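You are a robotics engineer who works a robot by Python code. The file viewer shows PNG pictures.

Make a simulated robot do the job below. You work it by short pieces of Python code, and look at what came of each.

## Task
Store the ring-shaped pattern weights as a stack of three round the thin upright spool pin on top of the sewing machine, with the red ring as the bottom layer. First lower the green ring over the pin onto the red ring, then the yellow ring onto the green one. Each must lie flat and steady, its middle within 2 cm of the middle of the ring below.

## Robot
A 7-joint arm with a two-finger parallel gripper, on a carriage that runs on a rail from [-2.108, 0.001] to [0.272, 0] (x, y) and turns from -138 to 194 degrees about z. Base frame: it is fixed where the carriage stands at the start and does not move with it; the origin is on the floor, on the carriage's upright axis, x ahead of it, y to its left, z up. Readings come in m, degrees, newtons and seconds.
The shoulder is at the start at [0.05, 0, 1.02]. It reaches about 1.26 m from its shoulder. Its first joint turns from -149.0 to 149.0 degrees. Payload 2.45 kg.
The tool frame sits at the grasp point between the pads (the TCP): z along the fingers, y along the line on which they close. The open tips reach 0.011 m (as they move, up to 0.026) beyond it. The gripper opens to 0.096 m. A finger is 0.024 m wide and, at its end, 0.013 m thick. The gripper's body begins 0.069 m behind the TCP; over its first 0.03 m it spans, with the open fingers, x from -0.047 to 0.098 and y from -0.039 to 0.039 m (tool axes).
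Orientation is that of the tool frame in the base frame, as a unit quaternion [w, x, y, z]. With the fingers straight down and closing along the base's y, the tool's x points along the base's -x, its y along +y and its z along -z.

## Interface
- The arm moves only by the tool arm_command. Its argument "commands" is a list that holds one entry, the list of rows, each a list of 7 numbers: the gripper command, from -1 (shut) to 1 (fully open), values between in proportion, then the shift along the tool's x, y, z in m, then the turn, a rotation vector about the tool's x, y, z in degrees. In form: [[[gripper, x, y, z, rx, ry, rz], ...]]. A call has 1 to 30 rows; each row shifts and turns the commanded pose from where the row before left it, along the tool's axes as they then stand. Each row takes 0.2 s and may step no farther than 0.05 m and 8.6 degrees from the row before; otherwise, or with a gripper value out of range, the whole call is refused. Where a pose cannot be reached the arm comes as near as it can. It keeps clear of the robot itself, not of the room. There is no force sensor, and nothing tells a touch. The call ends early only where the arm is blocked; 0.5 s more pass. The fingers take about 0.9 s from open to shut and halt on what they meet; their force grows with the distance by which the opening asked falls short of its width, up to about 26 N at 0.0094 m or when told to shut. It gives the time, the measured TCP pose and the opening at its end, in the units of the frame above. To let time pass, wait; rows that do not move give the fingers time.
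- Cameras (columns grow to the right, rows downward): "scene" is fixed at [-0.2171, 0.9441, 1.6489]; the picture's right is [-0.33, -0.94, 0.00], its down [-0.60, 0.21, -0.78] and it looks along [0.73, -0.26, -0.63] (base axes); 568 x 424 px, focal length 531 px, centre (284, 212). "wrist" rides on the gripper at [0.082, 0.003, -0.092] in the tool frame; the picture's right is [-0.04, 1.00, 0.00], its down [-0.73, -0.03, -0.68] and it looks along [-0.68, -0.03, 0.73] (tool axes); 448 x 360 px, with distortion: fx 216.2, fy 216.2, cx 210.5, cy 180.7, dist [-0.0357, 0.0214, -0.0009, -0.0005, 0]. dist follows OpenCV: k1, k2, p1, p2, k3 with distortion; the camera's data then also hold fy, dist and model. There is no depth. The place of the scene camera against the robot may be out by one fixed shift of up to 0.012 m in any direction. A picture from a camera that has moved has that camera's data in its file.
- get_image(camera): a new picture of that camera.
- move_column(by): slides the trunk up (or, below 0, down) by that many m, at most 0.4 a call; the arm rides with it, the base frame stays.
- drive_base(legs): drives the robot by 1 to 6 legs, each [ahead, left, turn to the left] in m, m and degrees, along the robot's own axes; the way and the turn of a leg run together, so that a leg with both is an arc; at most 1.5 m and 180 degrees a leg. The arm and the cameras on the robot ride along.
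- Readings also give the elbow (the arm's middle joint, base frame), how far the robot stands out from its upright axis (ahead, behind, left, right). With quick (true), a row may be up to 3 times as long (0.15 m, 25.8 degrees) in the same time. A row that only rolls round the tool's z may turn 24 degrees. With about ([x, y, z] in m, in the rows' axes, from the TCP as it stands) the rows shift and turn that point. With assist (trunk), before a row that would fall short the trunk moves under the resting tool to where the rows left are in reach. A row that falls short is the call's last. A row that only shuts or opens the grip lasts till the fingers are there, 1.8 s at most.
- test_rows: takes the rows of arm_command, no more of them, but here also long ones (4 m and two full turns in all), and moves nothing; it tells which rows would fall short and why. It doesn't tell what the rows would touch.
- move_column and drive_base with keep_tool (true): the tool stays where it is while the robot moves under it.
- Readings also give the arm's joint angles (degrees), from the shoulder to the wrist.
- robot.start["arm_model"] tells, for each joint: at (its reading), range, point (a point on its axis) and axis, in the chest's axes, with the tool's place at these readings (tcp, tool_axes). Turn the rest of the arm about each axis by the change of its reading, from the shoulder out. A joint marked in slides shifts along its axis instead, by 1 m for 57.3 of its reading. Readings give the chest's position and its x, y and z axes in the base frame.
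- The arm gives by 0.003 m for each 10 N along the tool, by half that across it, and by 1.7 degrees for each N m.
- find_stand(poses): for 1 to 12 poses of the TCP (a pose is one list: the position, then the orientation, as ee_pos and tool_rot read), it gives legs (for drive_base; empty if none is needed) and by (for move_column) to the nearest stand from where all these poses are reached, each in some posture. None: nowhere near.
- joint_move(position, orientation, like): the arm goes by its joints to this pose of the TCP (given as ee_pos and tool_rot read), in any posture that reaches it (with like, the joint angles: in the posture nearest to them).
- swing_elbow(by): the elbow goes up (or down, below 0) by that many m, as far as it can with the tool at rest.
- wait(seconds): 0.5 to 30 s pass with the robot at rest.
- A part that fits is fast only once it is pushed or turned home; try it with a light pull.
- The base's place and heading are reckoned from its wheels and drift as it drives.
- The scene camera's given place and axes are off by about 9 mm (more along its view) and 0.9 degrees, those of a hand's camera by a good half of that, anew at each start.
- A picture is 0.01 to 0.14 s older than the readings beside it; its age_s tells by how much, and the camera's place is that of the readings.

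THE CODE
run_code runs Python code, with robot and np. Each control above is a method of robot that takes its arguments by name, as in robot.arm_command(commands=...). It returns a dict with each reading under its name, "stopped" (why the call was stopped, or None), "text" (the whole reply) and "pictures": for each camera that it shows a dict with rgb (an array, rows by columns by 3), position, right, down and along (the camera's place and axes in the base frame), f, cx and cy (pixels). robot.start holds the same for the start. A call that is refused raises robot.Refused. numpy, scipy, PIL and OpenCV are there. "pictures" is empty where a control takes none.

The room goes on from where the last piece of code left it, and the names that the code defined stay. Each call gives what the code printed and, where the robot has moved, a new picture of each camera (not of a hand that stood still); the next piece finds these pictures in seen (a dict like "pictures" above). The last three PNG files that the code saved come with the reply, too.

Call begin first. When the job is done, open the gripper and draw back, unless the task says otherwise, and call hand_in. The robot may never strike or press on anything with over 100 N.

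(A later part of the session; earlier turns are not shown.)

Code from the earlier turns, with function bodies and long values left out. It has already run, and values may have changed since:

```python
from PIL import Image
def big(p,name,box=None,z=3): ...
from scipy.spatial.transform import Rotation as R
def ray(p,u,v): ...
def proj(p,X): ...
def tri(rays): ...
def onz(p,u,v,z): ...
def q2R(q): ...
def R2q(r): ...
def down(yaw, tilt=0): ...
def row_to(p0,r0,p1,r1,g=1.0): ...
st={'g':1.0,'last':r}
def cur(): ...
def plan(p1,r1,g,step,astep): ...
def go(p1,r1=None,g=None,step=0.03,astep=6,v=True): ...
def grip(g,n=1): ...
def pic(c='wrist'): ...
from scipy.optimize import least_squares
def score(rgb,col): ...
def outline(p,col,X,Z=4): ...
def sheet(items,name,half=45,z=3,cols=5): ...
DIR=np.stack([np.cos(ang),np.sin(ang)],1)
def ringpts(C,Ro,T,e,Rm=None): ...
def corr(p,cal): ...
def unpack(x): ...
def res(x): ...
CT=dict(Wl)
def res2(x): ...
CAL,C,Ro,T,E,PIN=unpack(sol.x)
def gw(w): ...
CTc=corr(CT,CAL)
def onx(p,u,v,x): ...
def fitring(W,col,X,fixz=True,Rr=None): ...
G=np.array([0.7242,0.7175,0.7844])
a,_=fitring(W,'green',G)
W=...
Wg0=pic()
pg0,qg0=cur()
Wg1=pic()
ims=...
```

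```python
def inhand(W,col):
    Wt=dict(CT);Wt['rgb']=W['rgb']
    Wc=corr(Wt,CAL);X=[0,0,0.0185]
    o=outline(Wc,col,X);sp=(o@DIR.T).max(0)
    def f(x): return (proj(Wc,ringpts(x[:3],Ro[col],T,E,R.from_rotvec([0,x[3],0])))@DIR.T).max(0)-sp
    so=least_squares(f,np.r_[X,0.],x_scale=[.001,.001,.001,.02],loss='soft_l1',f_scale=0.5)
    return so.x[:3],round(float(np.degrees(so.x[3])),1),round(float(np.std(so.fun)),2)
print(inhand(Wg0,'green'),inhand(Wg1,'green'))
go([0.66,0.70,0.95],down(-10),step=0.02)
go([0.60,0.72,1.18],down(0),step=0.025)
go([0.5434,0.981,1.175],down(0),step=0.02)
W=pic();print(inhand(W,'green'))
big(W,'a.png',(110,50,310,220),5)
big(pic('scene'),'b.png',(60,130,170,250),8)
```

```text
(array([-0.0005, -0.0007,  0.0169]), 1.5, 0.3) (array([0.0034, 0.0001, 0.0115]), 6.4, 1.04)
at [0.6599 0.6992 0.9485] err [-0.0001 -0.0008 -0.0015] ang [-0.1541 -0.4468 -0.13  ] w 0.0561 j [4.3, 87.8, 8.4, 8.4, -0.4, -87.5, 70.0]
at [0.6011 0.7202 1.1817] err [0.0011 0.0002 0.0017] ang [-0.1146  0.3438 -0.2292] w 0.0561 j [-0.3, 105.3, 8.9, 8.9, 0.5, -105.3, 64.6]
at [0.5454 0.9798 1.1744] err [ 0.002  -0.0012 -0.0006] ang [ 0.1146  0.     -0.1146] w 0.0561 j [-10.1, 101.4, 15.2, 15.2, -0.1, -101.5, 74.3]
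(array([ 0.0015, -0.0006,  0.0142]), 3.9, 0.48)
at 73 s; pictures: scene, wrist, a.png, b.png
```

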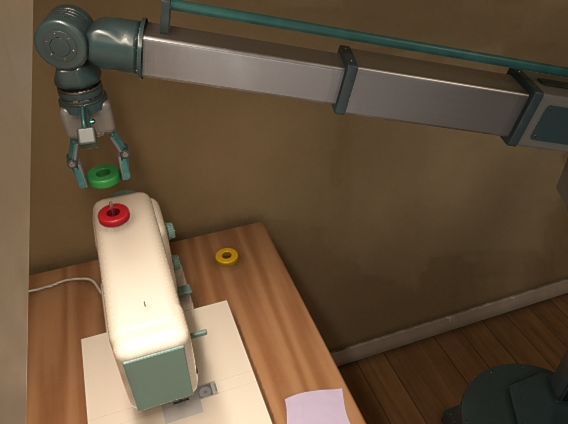

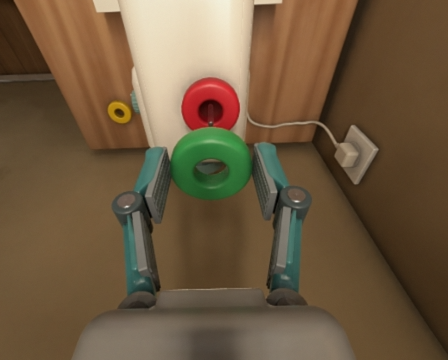

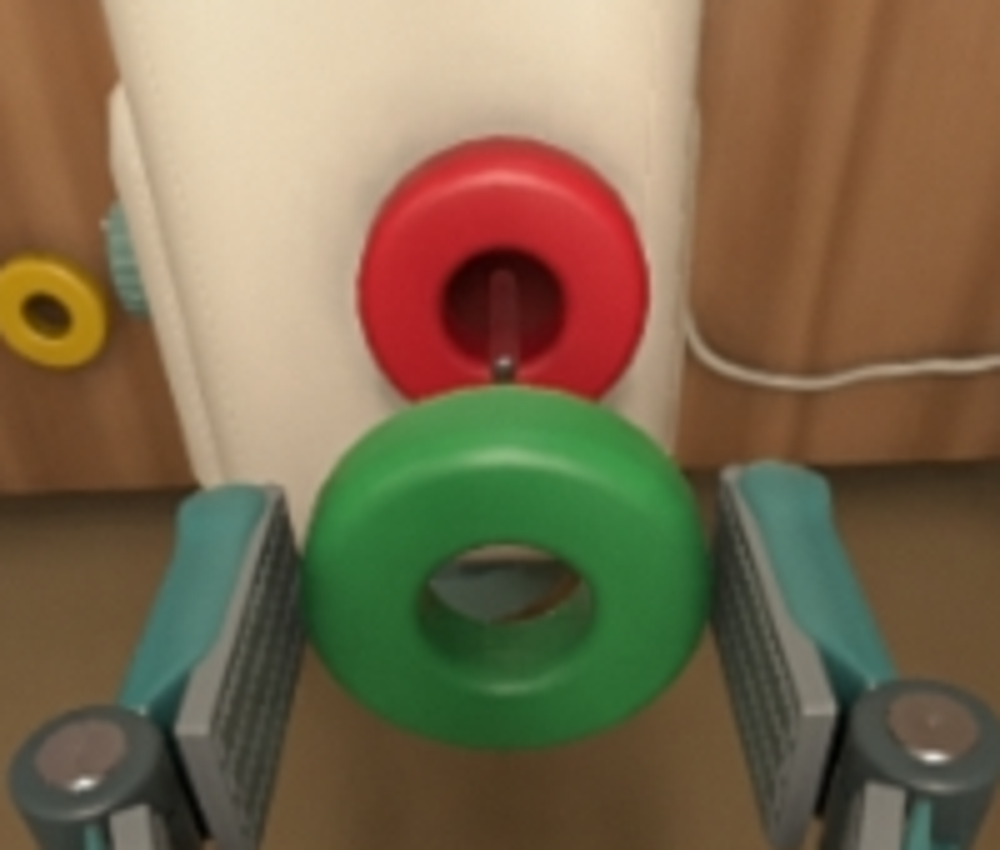

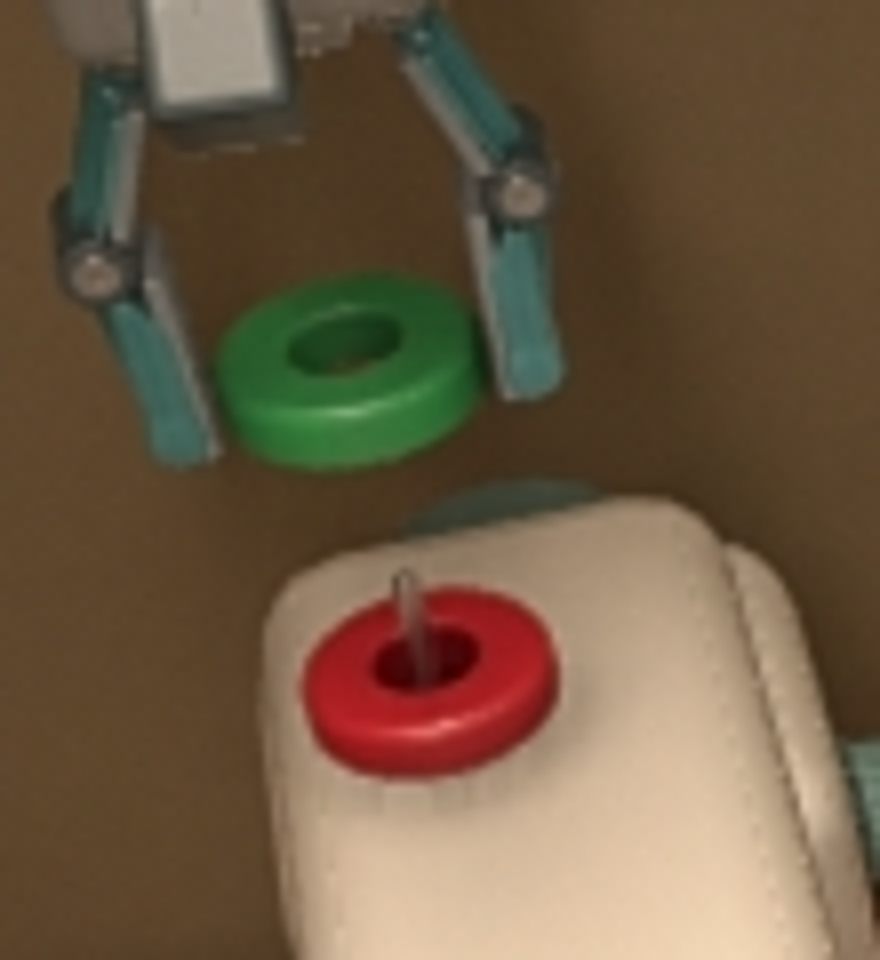

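```python
print('pin proj',proj(corr(W,CAL),PIN),'seen',110+504/5-.5,50+368/5-.5)
RC=C['red'].copy()
def look(tag=''):
    W=pic();S=pic('scene')
    a=np.array(Image.fromarray(np.asarray(W['rgb'])).crop((140,90,280,220)).resize((700,650),Image.BICUBIC))
    b=np.array(Image.fromarray(np.asarray(S['rgb'])).crop((75,165,145,230)).resize((700,650),Image.BICUBIC))
    Image.fromarray(np.hstack([a,b])).save('look%s.png'%tag);return W,S
go([RC[0]-0.0005,RC[1],1.136],down(0),step=0.008)
W,S=look('1')
```

```text
pin proj [[209.1047 124.0534]] seen 210.3 123.1
at [0.5397 0.9813 1.1369] err [-0.0032  0.0001  0.0009] ang [0.1146 0.     0.4584] w 0.0561 j [-10.2, 99.2, 15.0, 15.0, -0.1, -99.3, 74.9]
at 74 s; pictures: scene, wrist, look1.png
```

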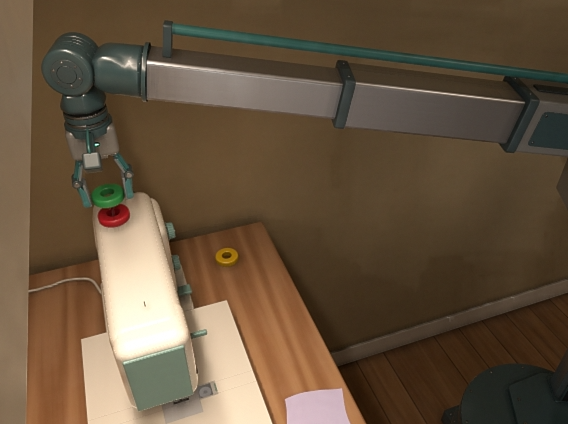

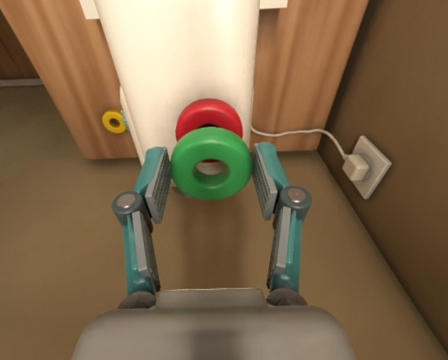

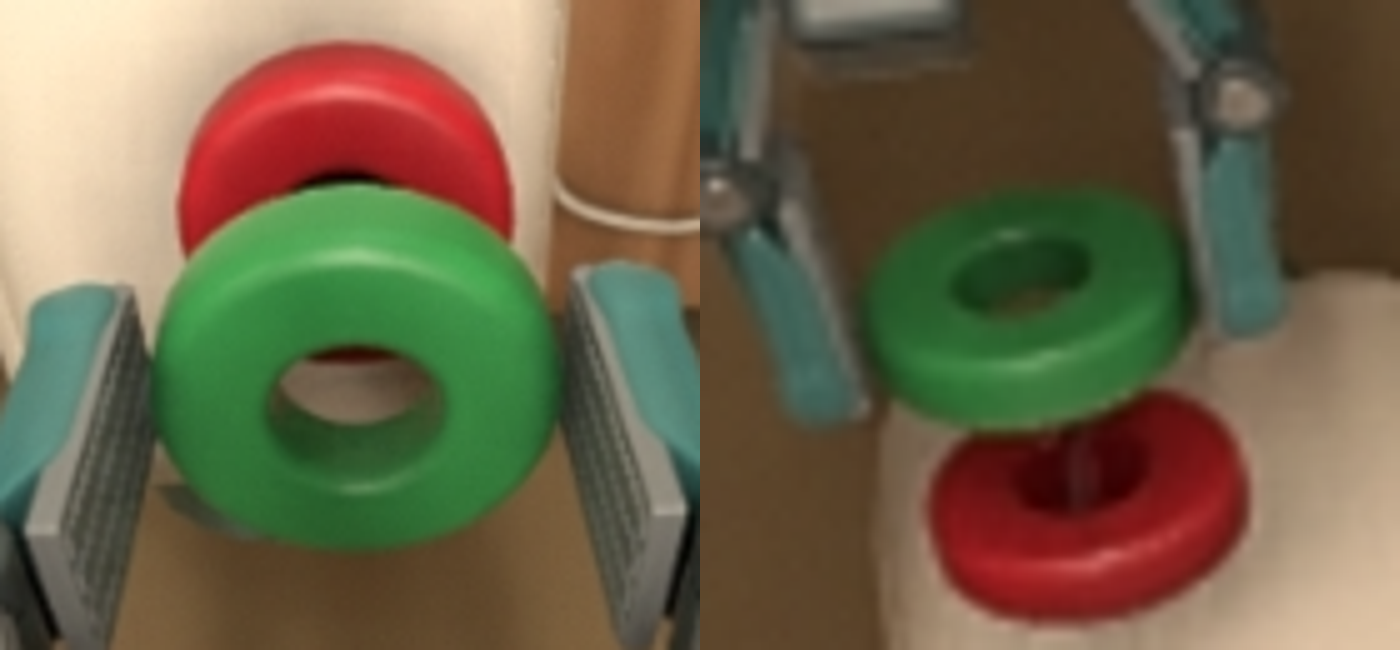

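```python
def rel(d,step=0.004,g=None):
    p,q=cur();d=np.array(d,float);n=max(1,int(np.ceil(np.linalg.norm(d)/step)))
    if g is None:g=st['g']
    dl=q.inv().apply(d)/n
    r=robot.arm_command(commands=[[[g]+[float(x) for x in dl]+[0,0,0]]*n]);st['last']=r
    print(r['ee_pos'],r['tool_rot'],r['width'],r['stopped']);return r
rel([0.002,0,0]);rel([0,0,-0.019])
W,S=look('1')
```

```text
[0.5449, 0.9811, 1.1349] [0.0, 0.004, 1.0, 0.0] 0.0561 None
[0.5436, 0.9815, 1.117] [0.0, 0.004, 1.0, -0.001] 0.0561 None
at 76 s; pictures: scene, wrist, look1.png
```

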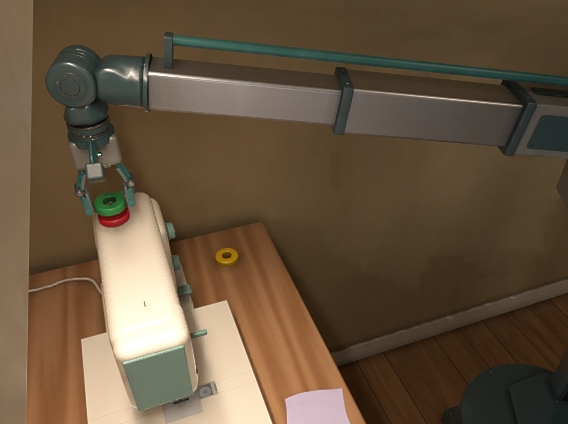

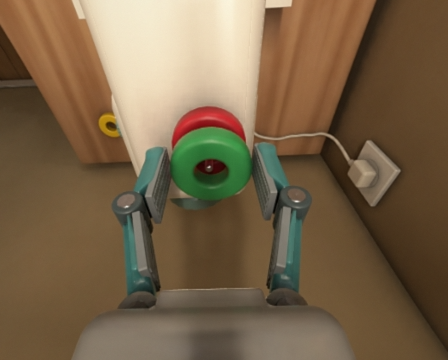

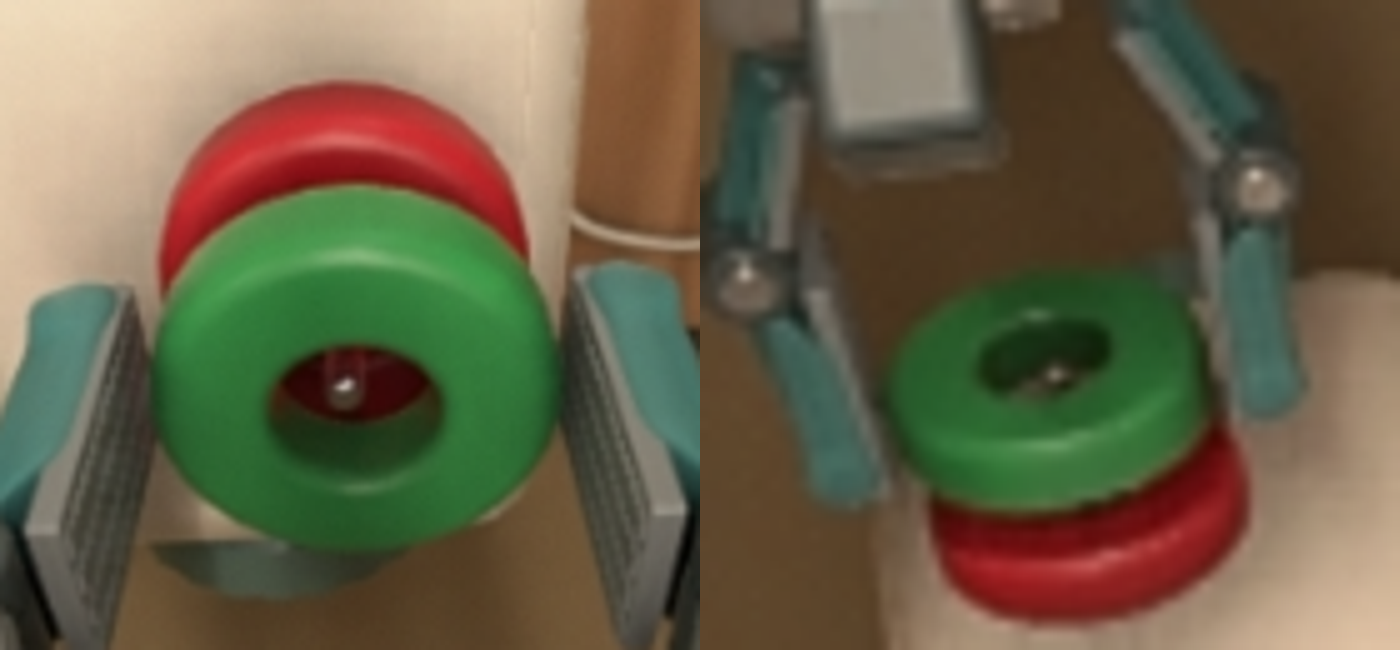

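```python
rel([0,-0.001,-0.006],step=0.002);W,S=look('1')
rel([0,0,-0.003],step=0.001);W,S=look('2')
```

```text
[0.5428, 0.9799, 1.1105] [0.0, 0.004, 1.0, 0.0] 0.0561 None
[0.5426, 0.9809, 1.1074] [0.0, 0.004, 1.0, 0.0] 0.0561 None
at 78 s; pictures: scene, wrist, look1.png, look2.png
```

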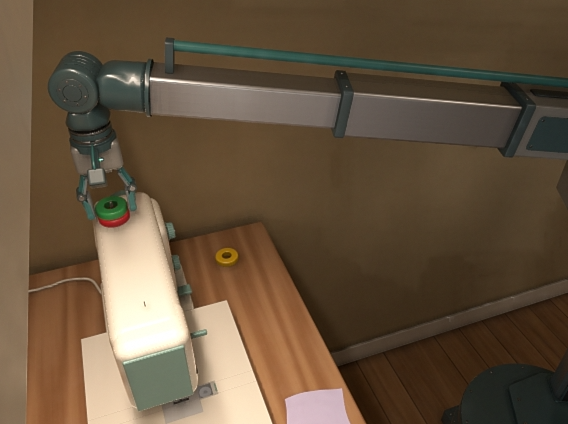

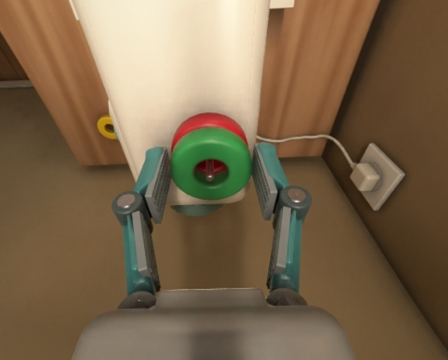

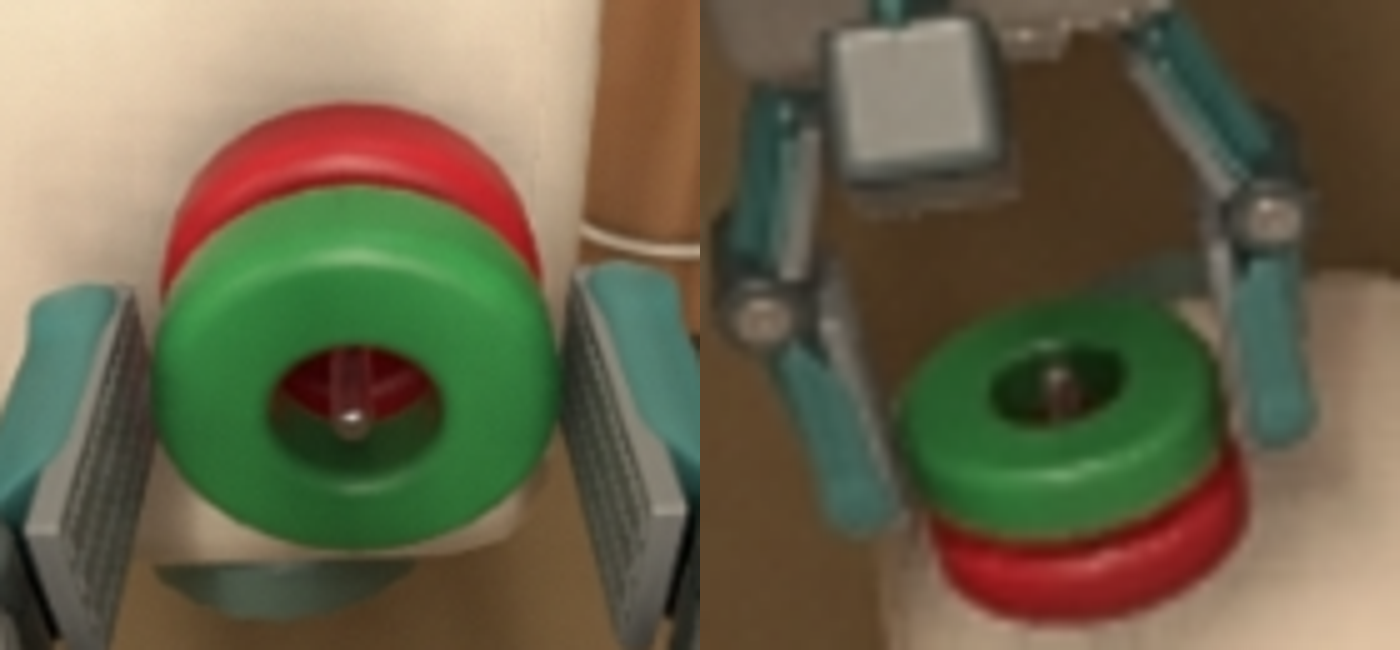

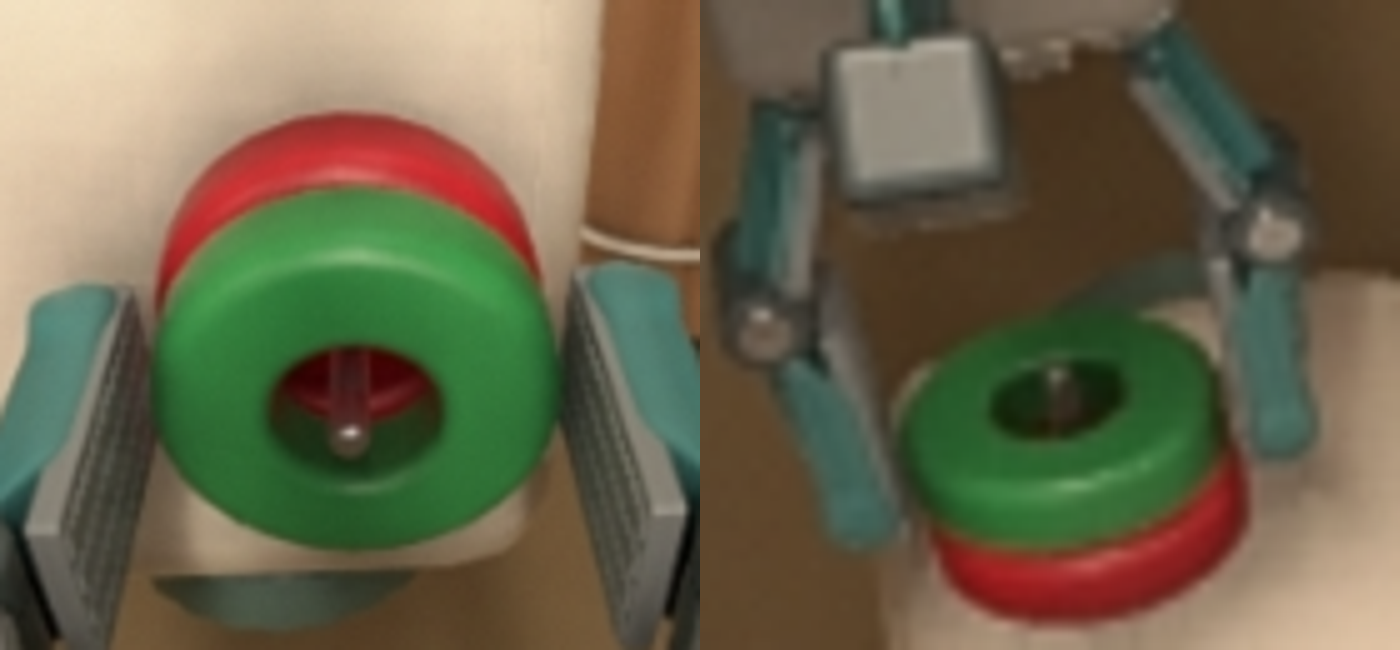

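```python
def edges(W,cols=('red','green')):
    out=[]
    for col in cols:
        sc=score(W['rgb'],col)[95:200,205:216].mean(1)
        i=np.argmax(sc>0.05);out.append(round(95+i-1+(0.05-sc[i-1])/(sc[i]-sc[i-1]),2))
    return out
print(edges(W))
for k in (1,2):
    rel([0,0,-0.0015],step=0.001);W,S=look(str(k));print(edges(W))
```

```text
[np.float64(113.1), np.float64(128.02)]
[0.5426, 0.9809, 1.1071] [0.0, 0.004, 1.0, 0.0] 0.0561 None
[np.float64(113.41), np.float64(128.07)]
[0.5426, 0.9809, 1.1071] [0.0, 0.004, 1.0, 0.0] 0.0561 None
[np.float64(113.44), np.float64(128.07)]
at 79 s; pictures: scene, wrist, look1.png, look2.png
```

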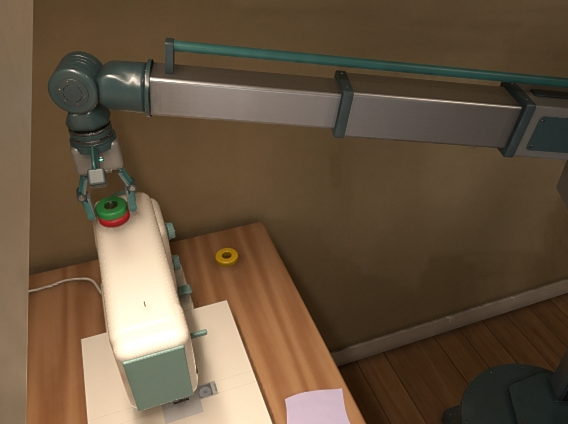

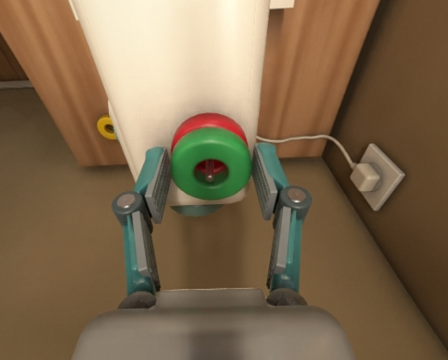

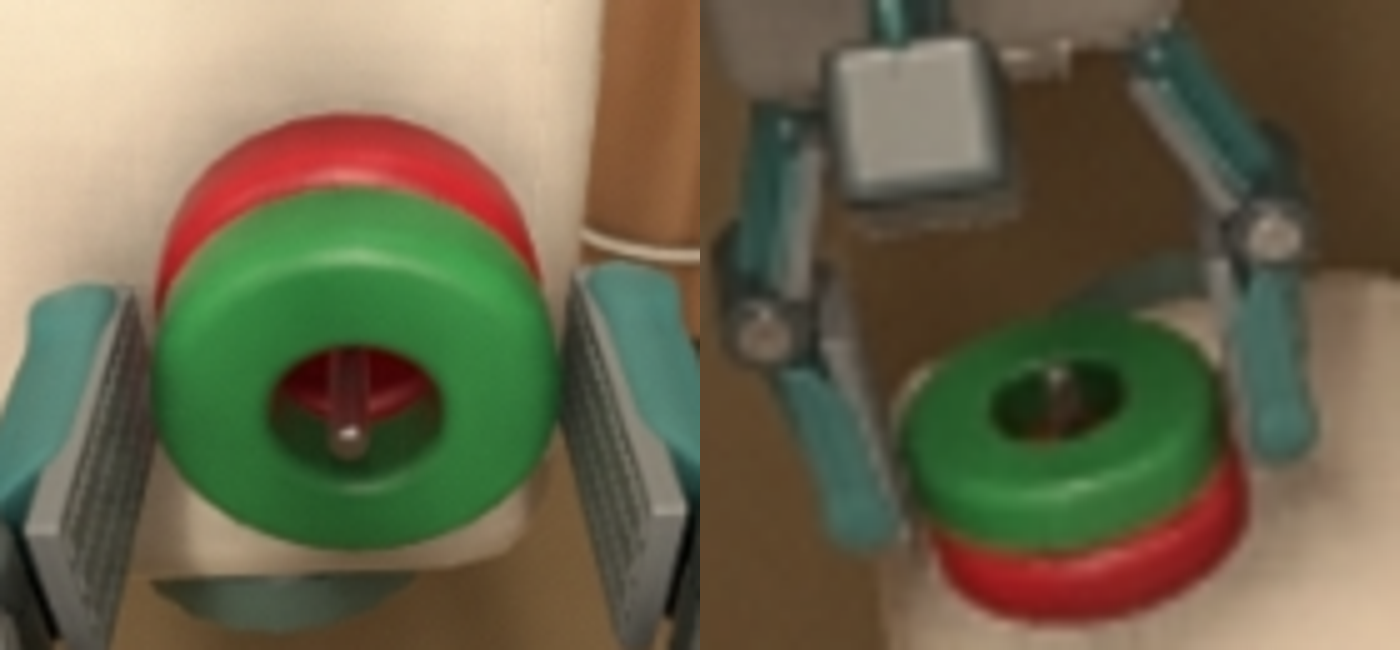

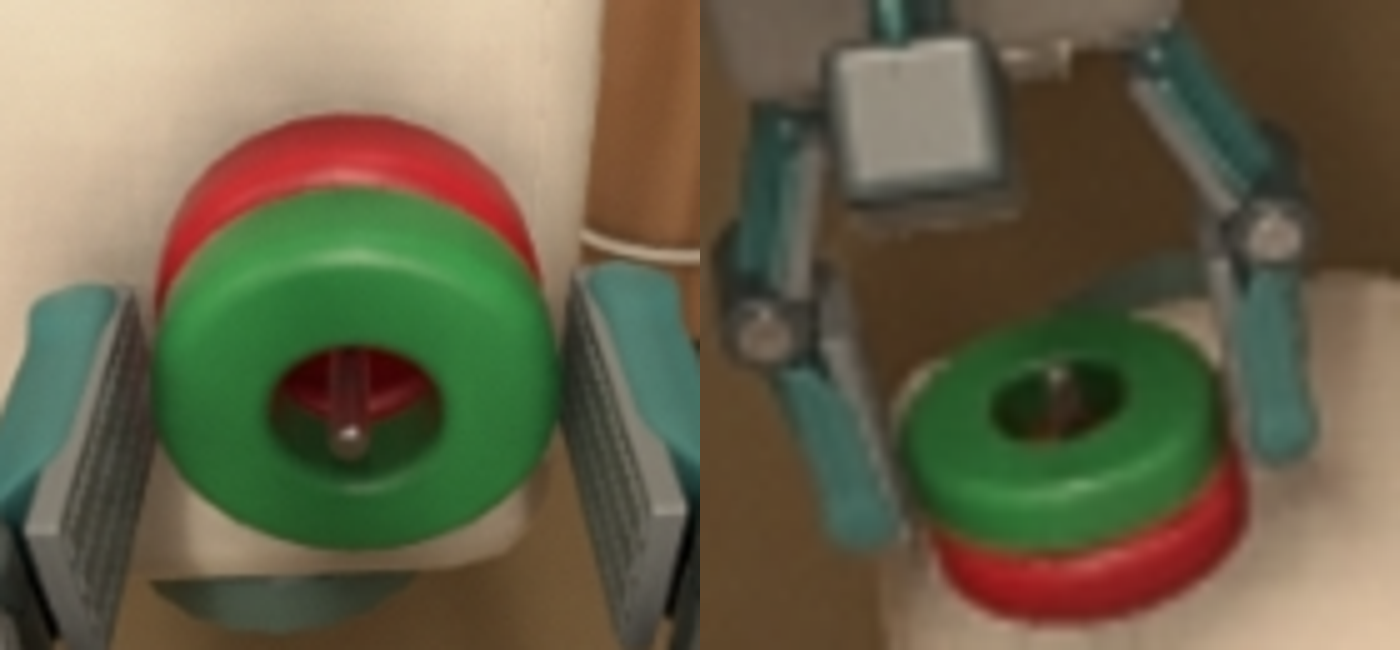

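```python
rel([0,0,0.0015],step=0.001)
grip(gw(0.060));grip(gw(0.078))
W,S=look('1')
rel([0,0,0.065],step=0.01)
go([0.49,0.98,1.175],down(0))
Wa=pic();big(Wa,'a.png',(150,90,270,210),7)
go([0.535,0.925,1.16],down(80),g=1.0)
Wb=pic();big(Wb,'b.png',(150,110,270,230),7)
for Wx in (Wa,Wb): print(fitring(Wx,'green',RC+[0,0,0.015]),fitring(Wx,'green',RC+[0,0,0.015],False))
```

```text
[0.5426, 0.9809, 1.1071] [0.0, 0.004, 1.0, 0.0] 0.0561 None
width 0.0596 [0.5416, 0.9804, 1.1067] None
width 0.0777 [0.5416, 0.9805, 1.1067] None
[0.5418, 0.9783, 1.1713] [0.0, 0.004, 1.0, 0.0] 0.0777 None
at [0.492  0.9819 1.174 ] err [ 0.002   0.0019 -0.001 ] ang [-0.1146 -0.2292 -0.1146] w 0.0777 j [-13.1, 101.6, 14.9, 14.9, -0.1, -101.6, 77.3]
at [0.5331 0.9245 1.1609] err [-0.0019 -0.0005  0.0009] ang [-0.1473  0.1756 -0.1834] w 0.0956 j [-9.7, 101.3, 13.6, 13.6, 0.1, -101.4, -6.2]
(array([0.5453, 0.9815, 1.0891]), 0.23) (array([0.5462, 0.9815, 1.0879]), 0.23)
(array([0.5453, 0.9799, 1.0891]), 0.26) (array([0.5452, 0.9795, 1.0896]), 0.26)
at 87 s; pictures: scene, wrist, look1.png, a.png, b.png
```

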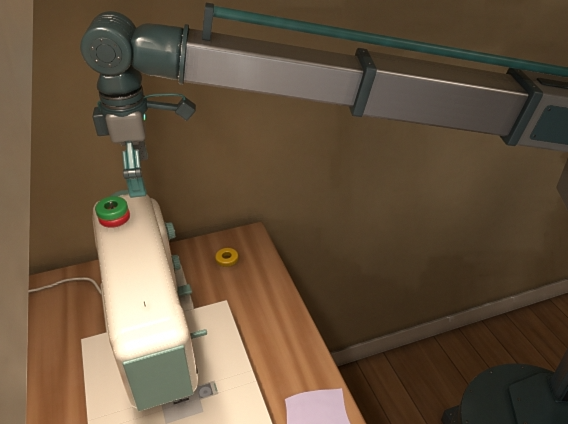

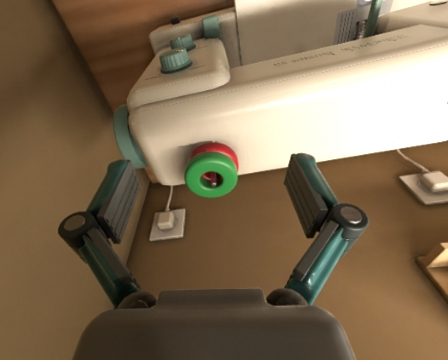

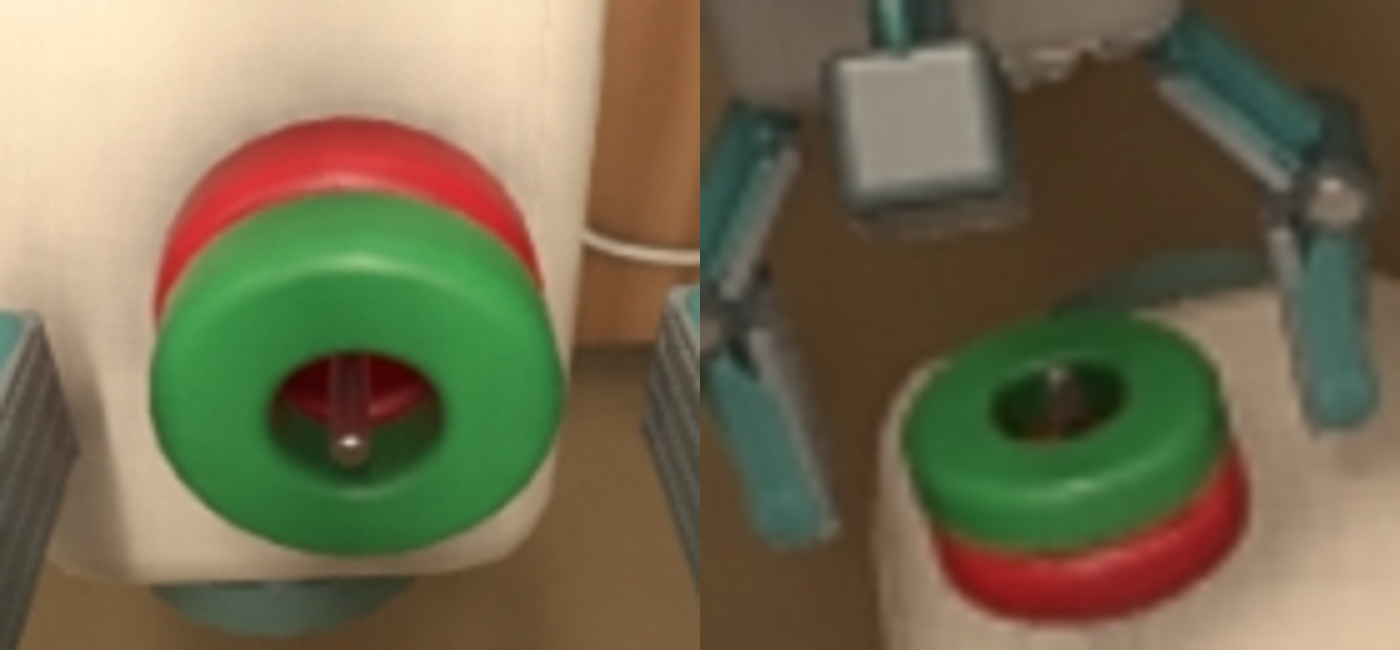

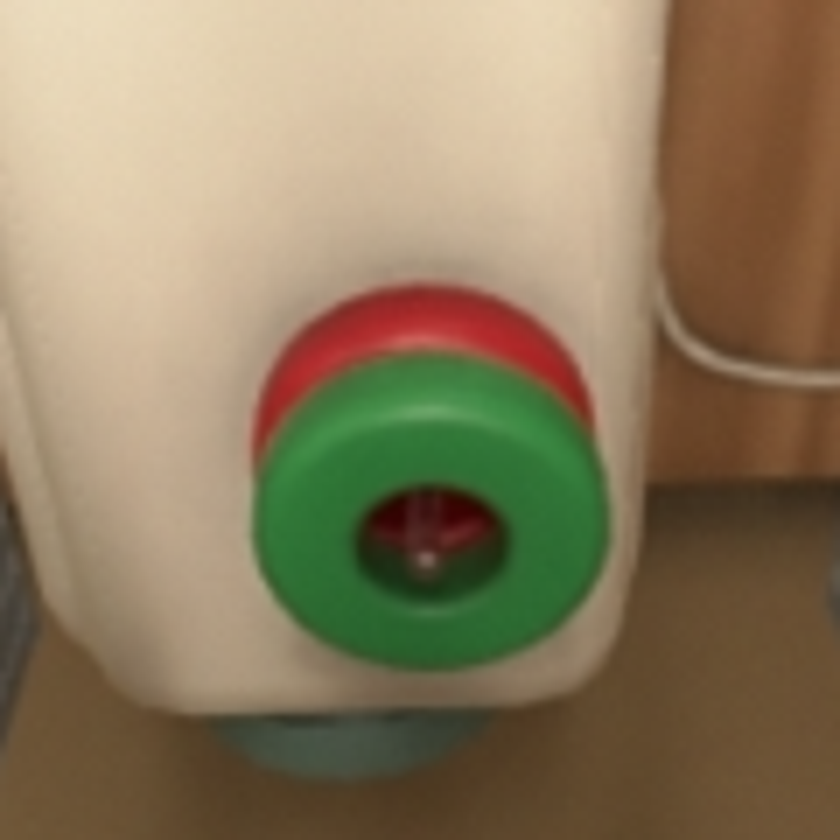

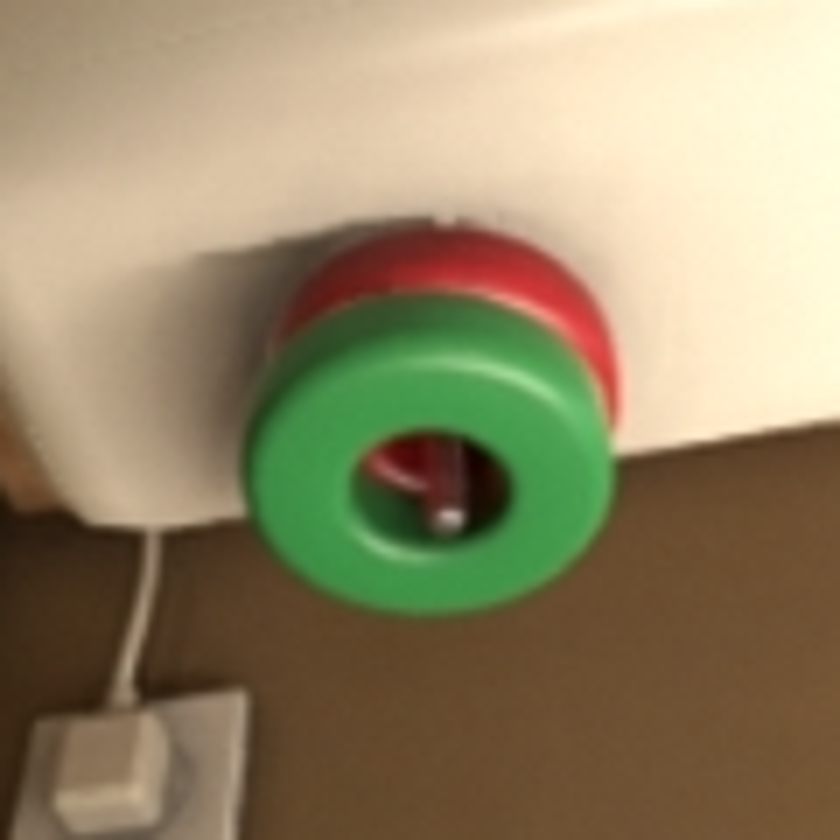

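```python
go([0.55,0.88,1.19],down(70))
go([0.62,0.72,1.15],down(20))
Y=C['yellow'].copy()
go([Y[0],Y[1]-0.01,0.92],down(10),g=gw(0.078),step=0.025)
go([Y[0],Y[1],0.85],down(10),step=0.015)
W=pic();print(fitring(W,'yellow',Y),fitring(W,'yellow',Y,False))
```

```text
at [0.5516 0.8805 1.1908] err [0.0016 0.0005 0.0008] ang [-0.0939 -0.0657  0.2038] w 0.0956 j [-7.8, 103.6, 12.7, 12.7, 0.1, -103.6, 2.3]
at [0.6199 0.7191 1.1488] err [-0.0001 -0.0009 -0.0012] ang [-0.0199  0.1129 -0.2816] w 0.0956 j [1.0, 102.8, 9.0, 9.0, 0.2, -102.8, 43.1]
at [0.6748 0.7527 0.9201] err [ 0.0009 -0.0007  0.0001] ang [0.2284 0.02   0.2442] w 0.0777 j [3.3, 85.9, 10.1, 10.1, -0.1, -86.0, 51.2]
at [0.6747 0.7631 0.8508] err [ 0.0008 -0.0003  0.0008] ang [0.2284 0.02   0.13  ] w 0.0777 j [2.9, 81.2, 10.5, 10.5, -0.1, -81.3, 51.6]
(array([0.6748, 0.7634, 0.7844]), 0.36) (array([0.6751, 0.7634, 0.7837]), 0.35)
at 94 s; pictures: scene, wrist
```

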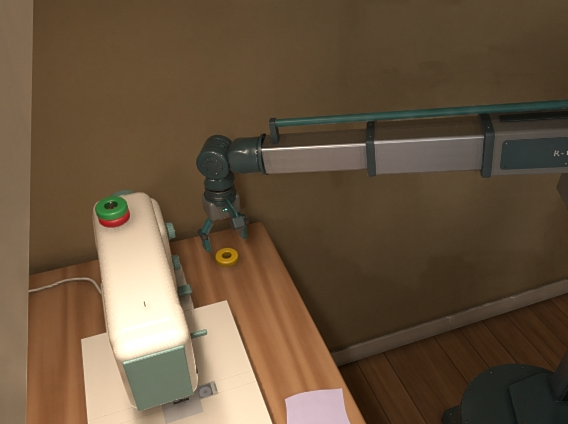

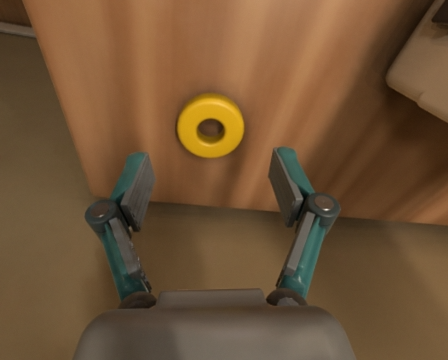

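```python
go([0.6745,0.7634,0.82],down(10),step=0.01)
W=pic();a,e=fitring(W,'yellow',Y);print(a,e)
if np.linalg.norm(a[:2]-Y[:2])<0.005:
    go([a[0],a[1],0.8033],down(10),step=0.005)
    W=pic();print(fitring(W,'yellow',Y),fitring(W,'yellow',Y,False))
big(W,'a.png',(110,90,330,260),5)
```

```text
at [0.6735 0.7645 0.819 ] err [-0.001   0.0011 -0.001 ] ang [-0.3225 -0.2583 -0.3266] w 0.0777 j [2.9, 79.1, 10.7, 10.7, 0.0, -78.7, 51.1]
[0.6745 0.7631 0.7844] 0.51
at [0.6741 0.7624 0.8047] err [-0.0004 -0.0007  0.0014] ang [0.2284 0.02   0.13  ] w 0.0777 j [3.0, 78.0, 10.8, 10.8, -0.1, -78.2, 51.5]
(array([0.6742, 0.7632, 0.7844]), 0.58) (array([0.6741, 0.7632, 0.7844]), 0.58)
at 97 s; pictures: scene, wrist, a.png
```

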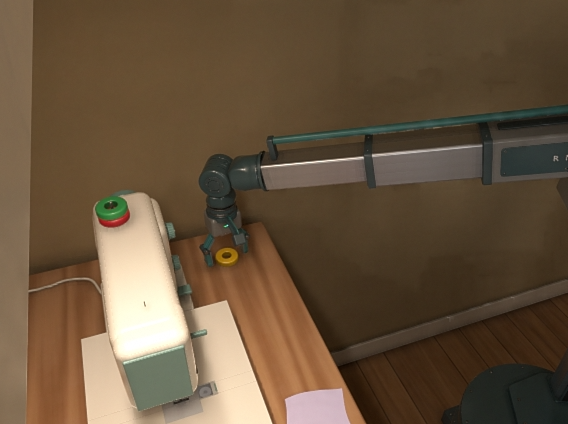

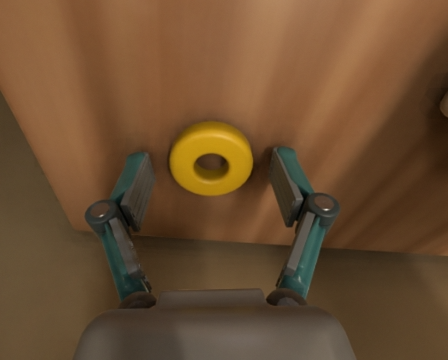

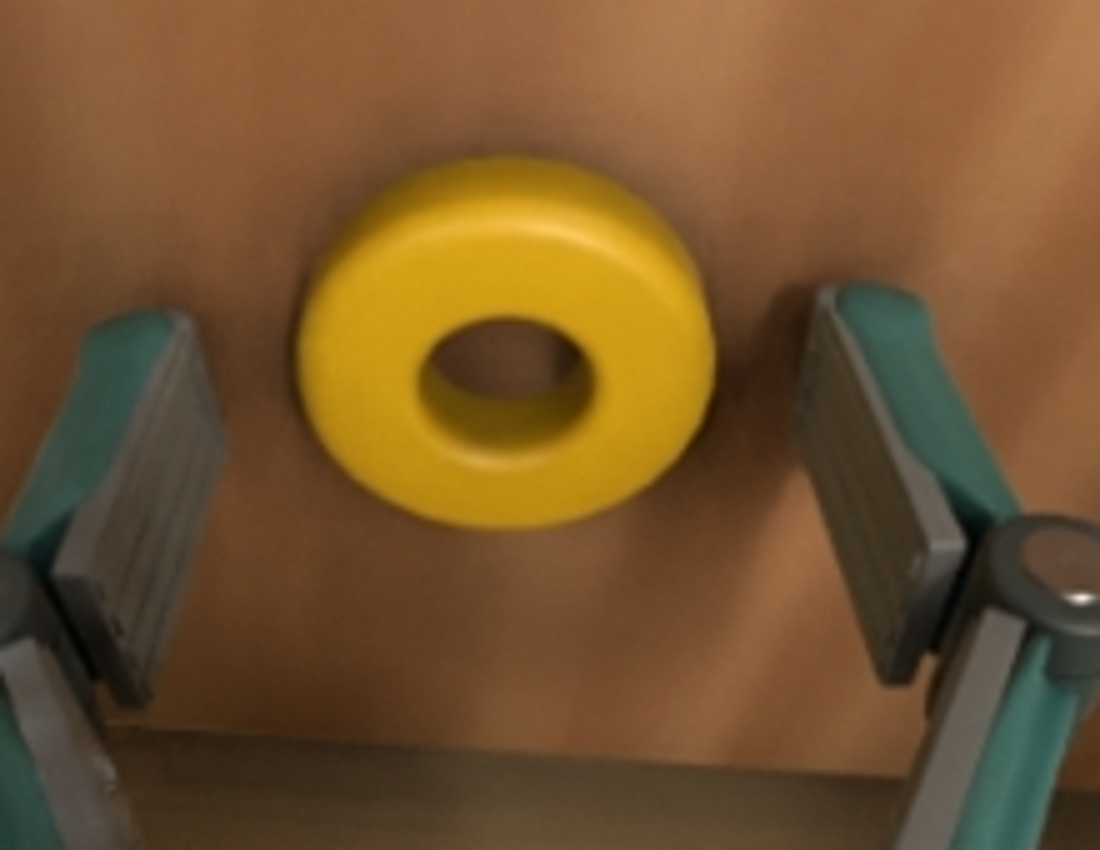

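```python
rel([0,0,-0.001])
grip(gw(0.060));grip(gw(0.050));grip(gw(0.040),2)
Wy0=pic();py0,qy0=cur()
rel([0,0,0.04],step=0.008)
Wy1=pic();print(inhand(Wy0,'yellow'),inhand(Wy1,'yellow'))
ims=[np.array(Image.fromarray(np.asarray(W['rgb'])).crop((130,110,290,220)).resize((960,660),Image.BICUBIC)) for W in (Wy0,Wy1)]
Image.fromarray(np.vstack(ims)).save('a.png')
```

```text
[0.6741, 0.7637, 0.8032] [0.0, -0.086, 0.996, -0.002] 0.0777 None
width 0.0595 [0.6741, 0.7637, 0.8031] None
width 0.056 [0.6741, 0.7637, 0.8032] None
width 0.056 [0.6741, 0.7637, 0.8033] None
[0.6751, 0.7635, 0.8419] [0.0, -0.086, 0.996, -0.001] 0.056 None
(array([ 0.0018, -0.0005,  0.018 ]), 1.2, 0.56) (array([ 0.0014, -0.0005,  0.0189]), -0.1, 0.56)
at 101 s; pictures: scene, wrist, a.png
```

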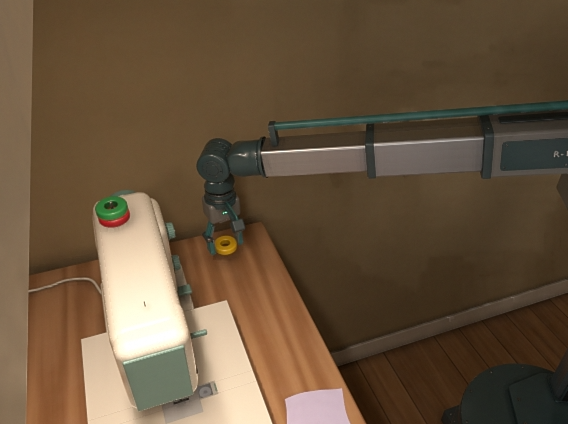

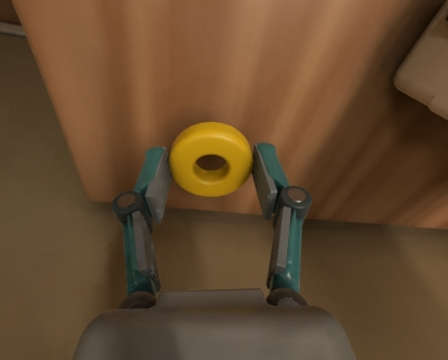

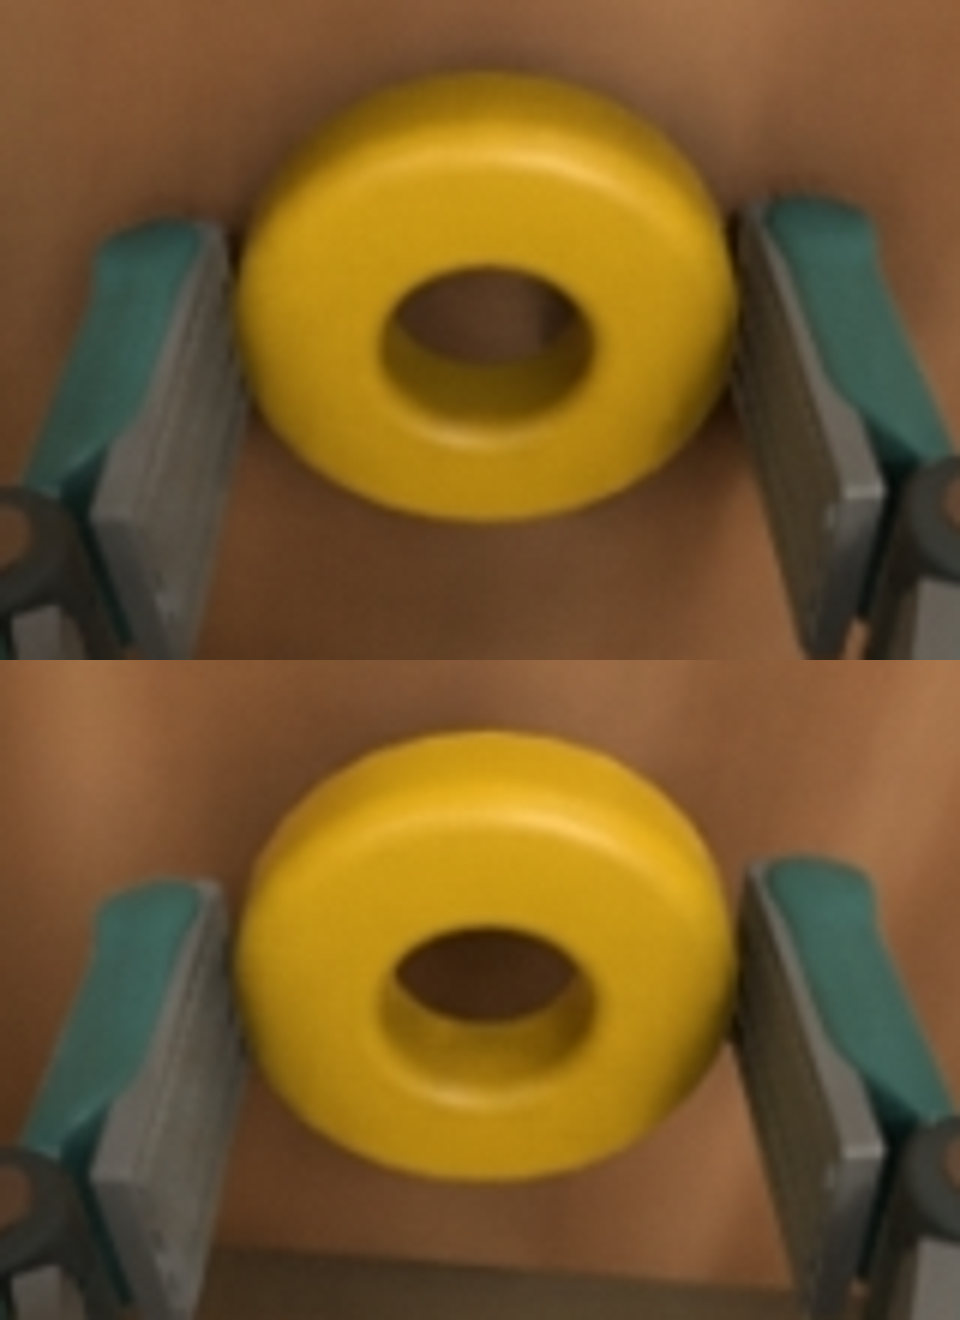

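```python
go([0.66,0.73,0.95],down(5),step=0.02)
go([0.60,0.72,1.19],down(0),step=0.025)
go([0.5455,0.981,1.185],down(0),step=0.02)
W=pic();print(inhand(W,'yellow'));big(W,'a.png',(110,50,310,220),5)
go([0.5455,0.981,1.148],down(0),step=0.008)
W,S=look('1')
```

```text
at [0.6612 0.7293 0.9515] err [ 0.0012 -0.0007  0.0015] ang [ 0.005  -0.1145  0.1852] w 0.056 j [3.2, 88.1, 9.2, 9.2, -0.1, -88.0, 56.2]
at [0.6008 0.7197 1.1911] err [ 0.0008 -0.0003  0.0011] ang [-0.1146  0.3438 -0.573 ] w 0.056 j [-0.3, 105.9, 9.0, 9.0, 0.3, -105.9, 64.2]
at [0.5473 0.9827 1.1838] err [ 0.0018  0.0017 -0.0012] ang [ 0.1146  0.3438 -0.1146] w 0.056 j [-9.9, 101.9, 15.4, 15.4, 0.2, -102.1, 74.2]
(array([ 0.0237, -0.0007,  0.0069]), -33.6, 6.03)
at [0.5444 0.9799 1.1483] err [-0.0011 -0.0011  0.0003] ang [ 0.1146 -0.2292  0.573 ] w 0.056 j [-10.0, 99.9, 15.1, 15.1, -0.2, -100.0, 74.8]
at 109 s; pictures: scene, wrist, a.png, look1.png
```

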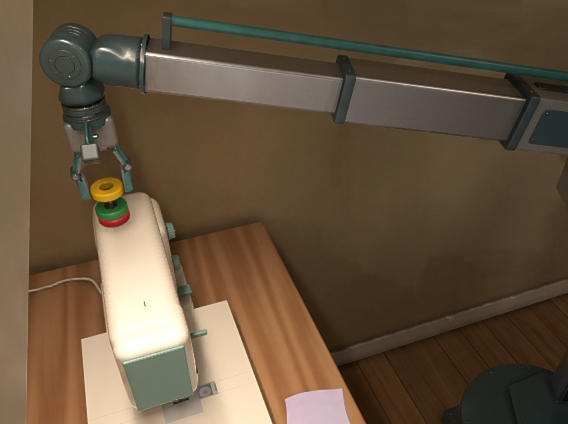

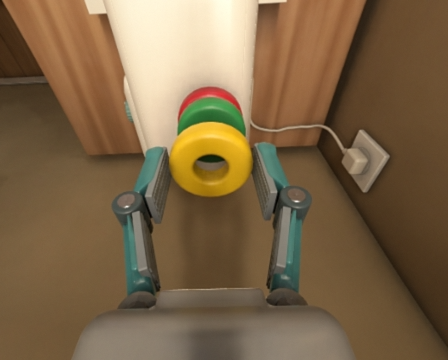

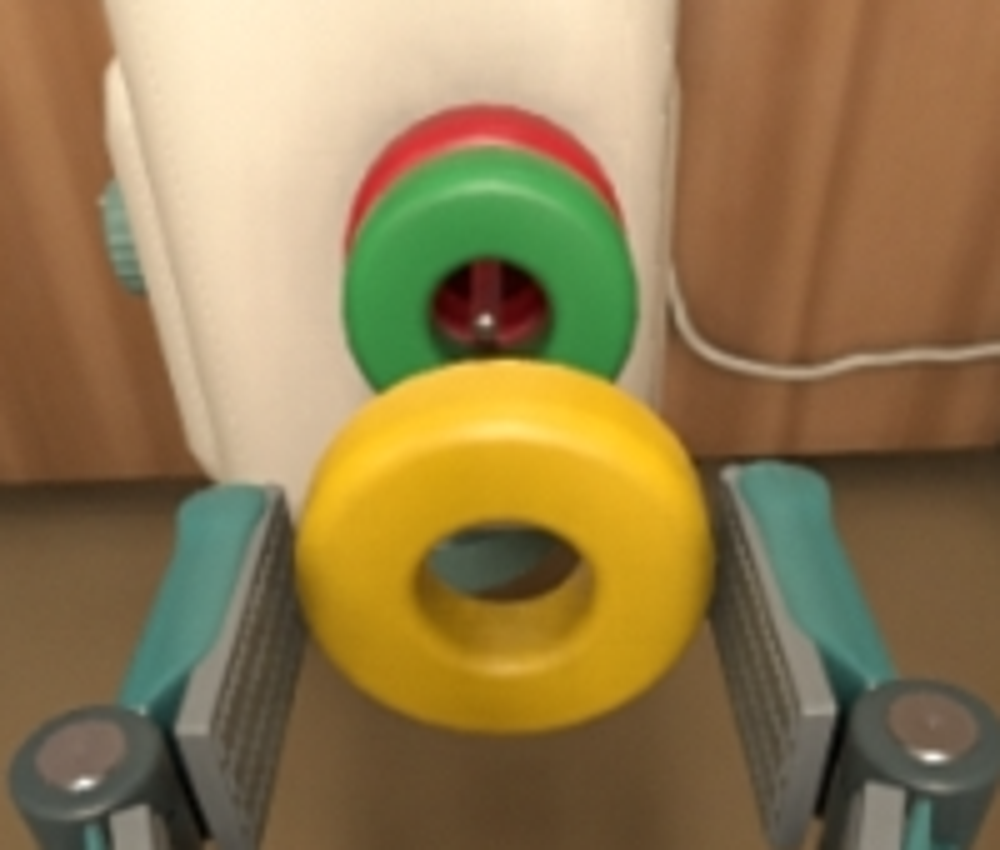

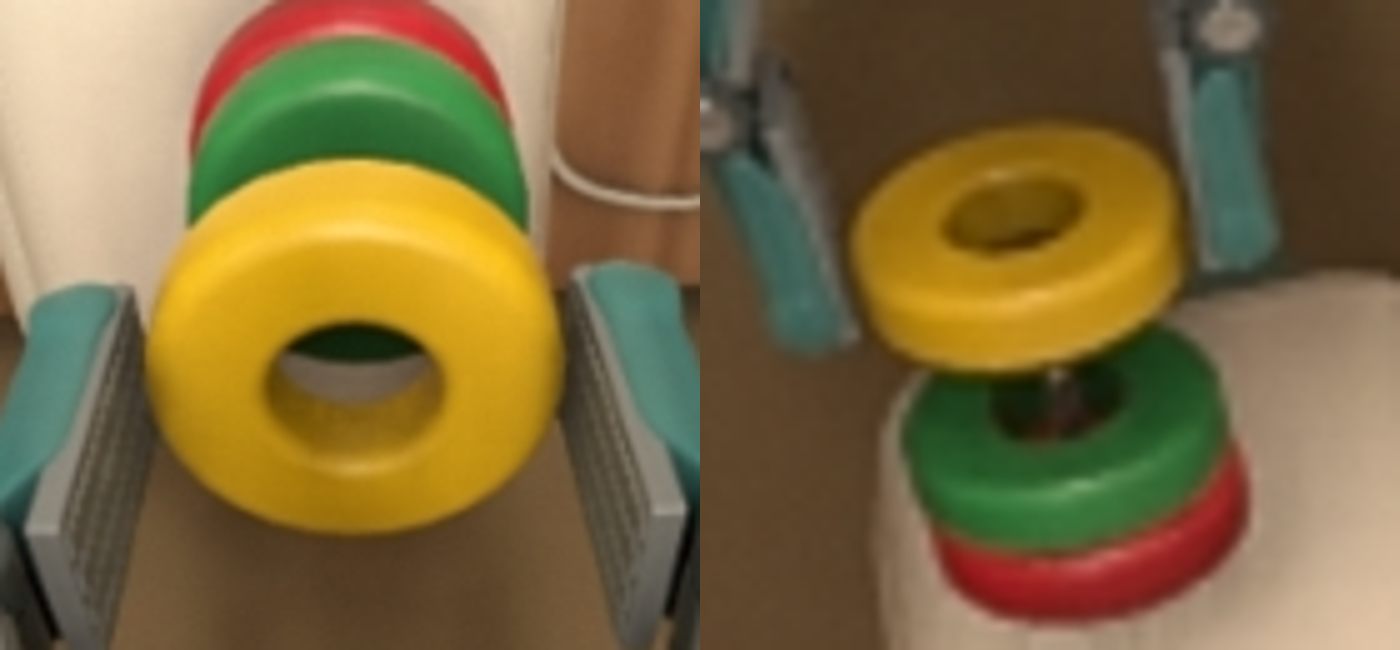

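```python
rel([0.001,0.0003,-0.0195],step=0.004);W,S=look('1')
```

```text
[0.5465, 0.9806, 1.1274] [0.002, 0.005, 1.0, -0.001] 0.056 None
at 111 s; pictures: scene, wrist, look1.png
```

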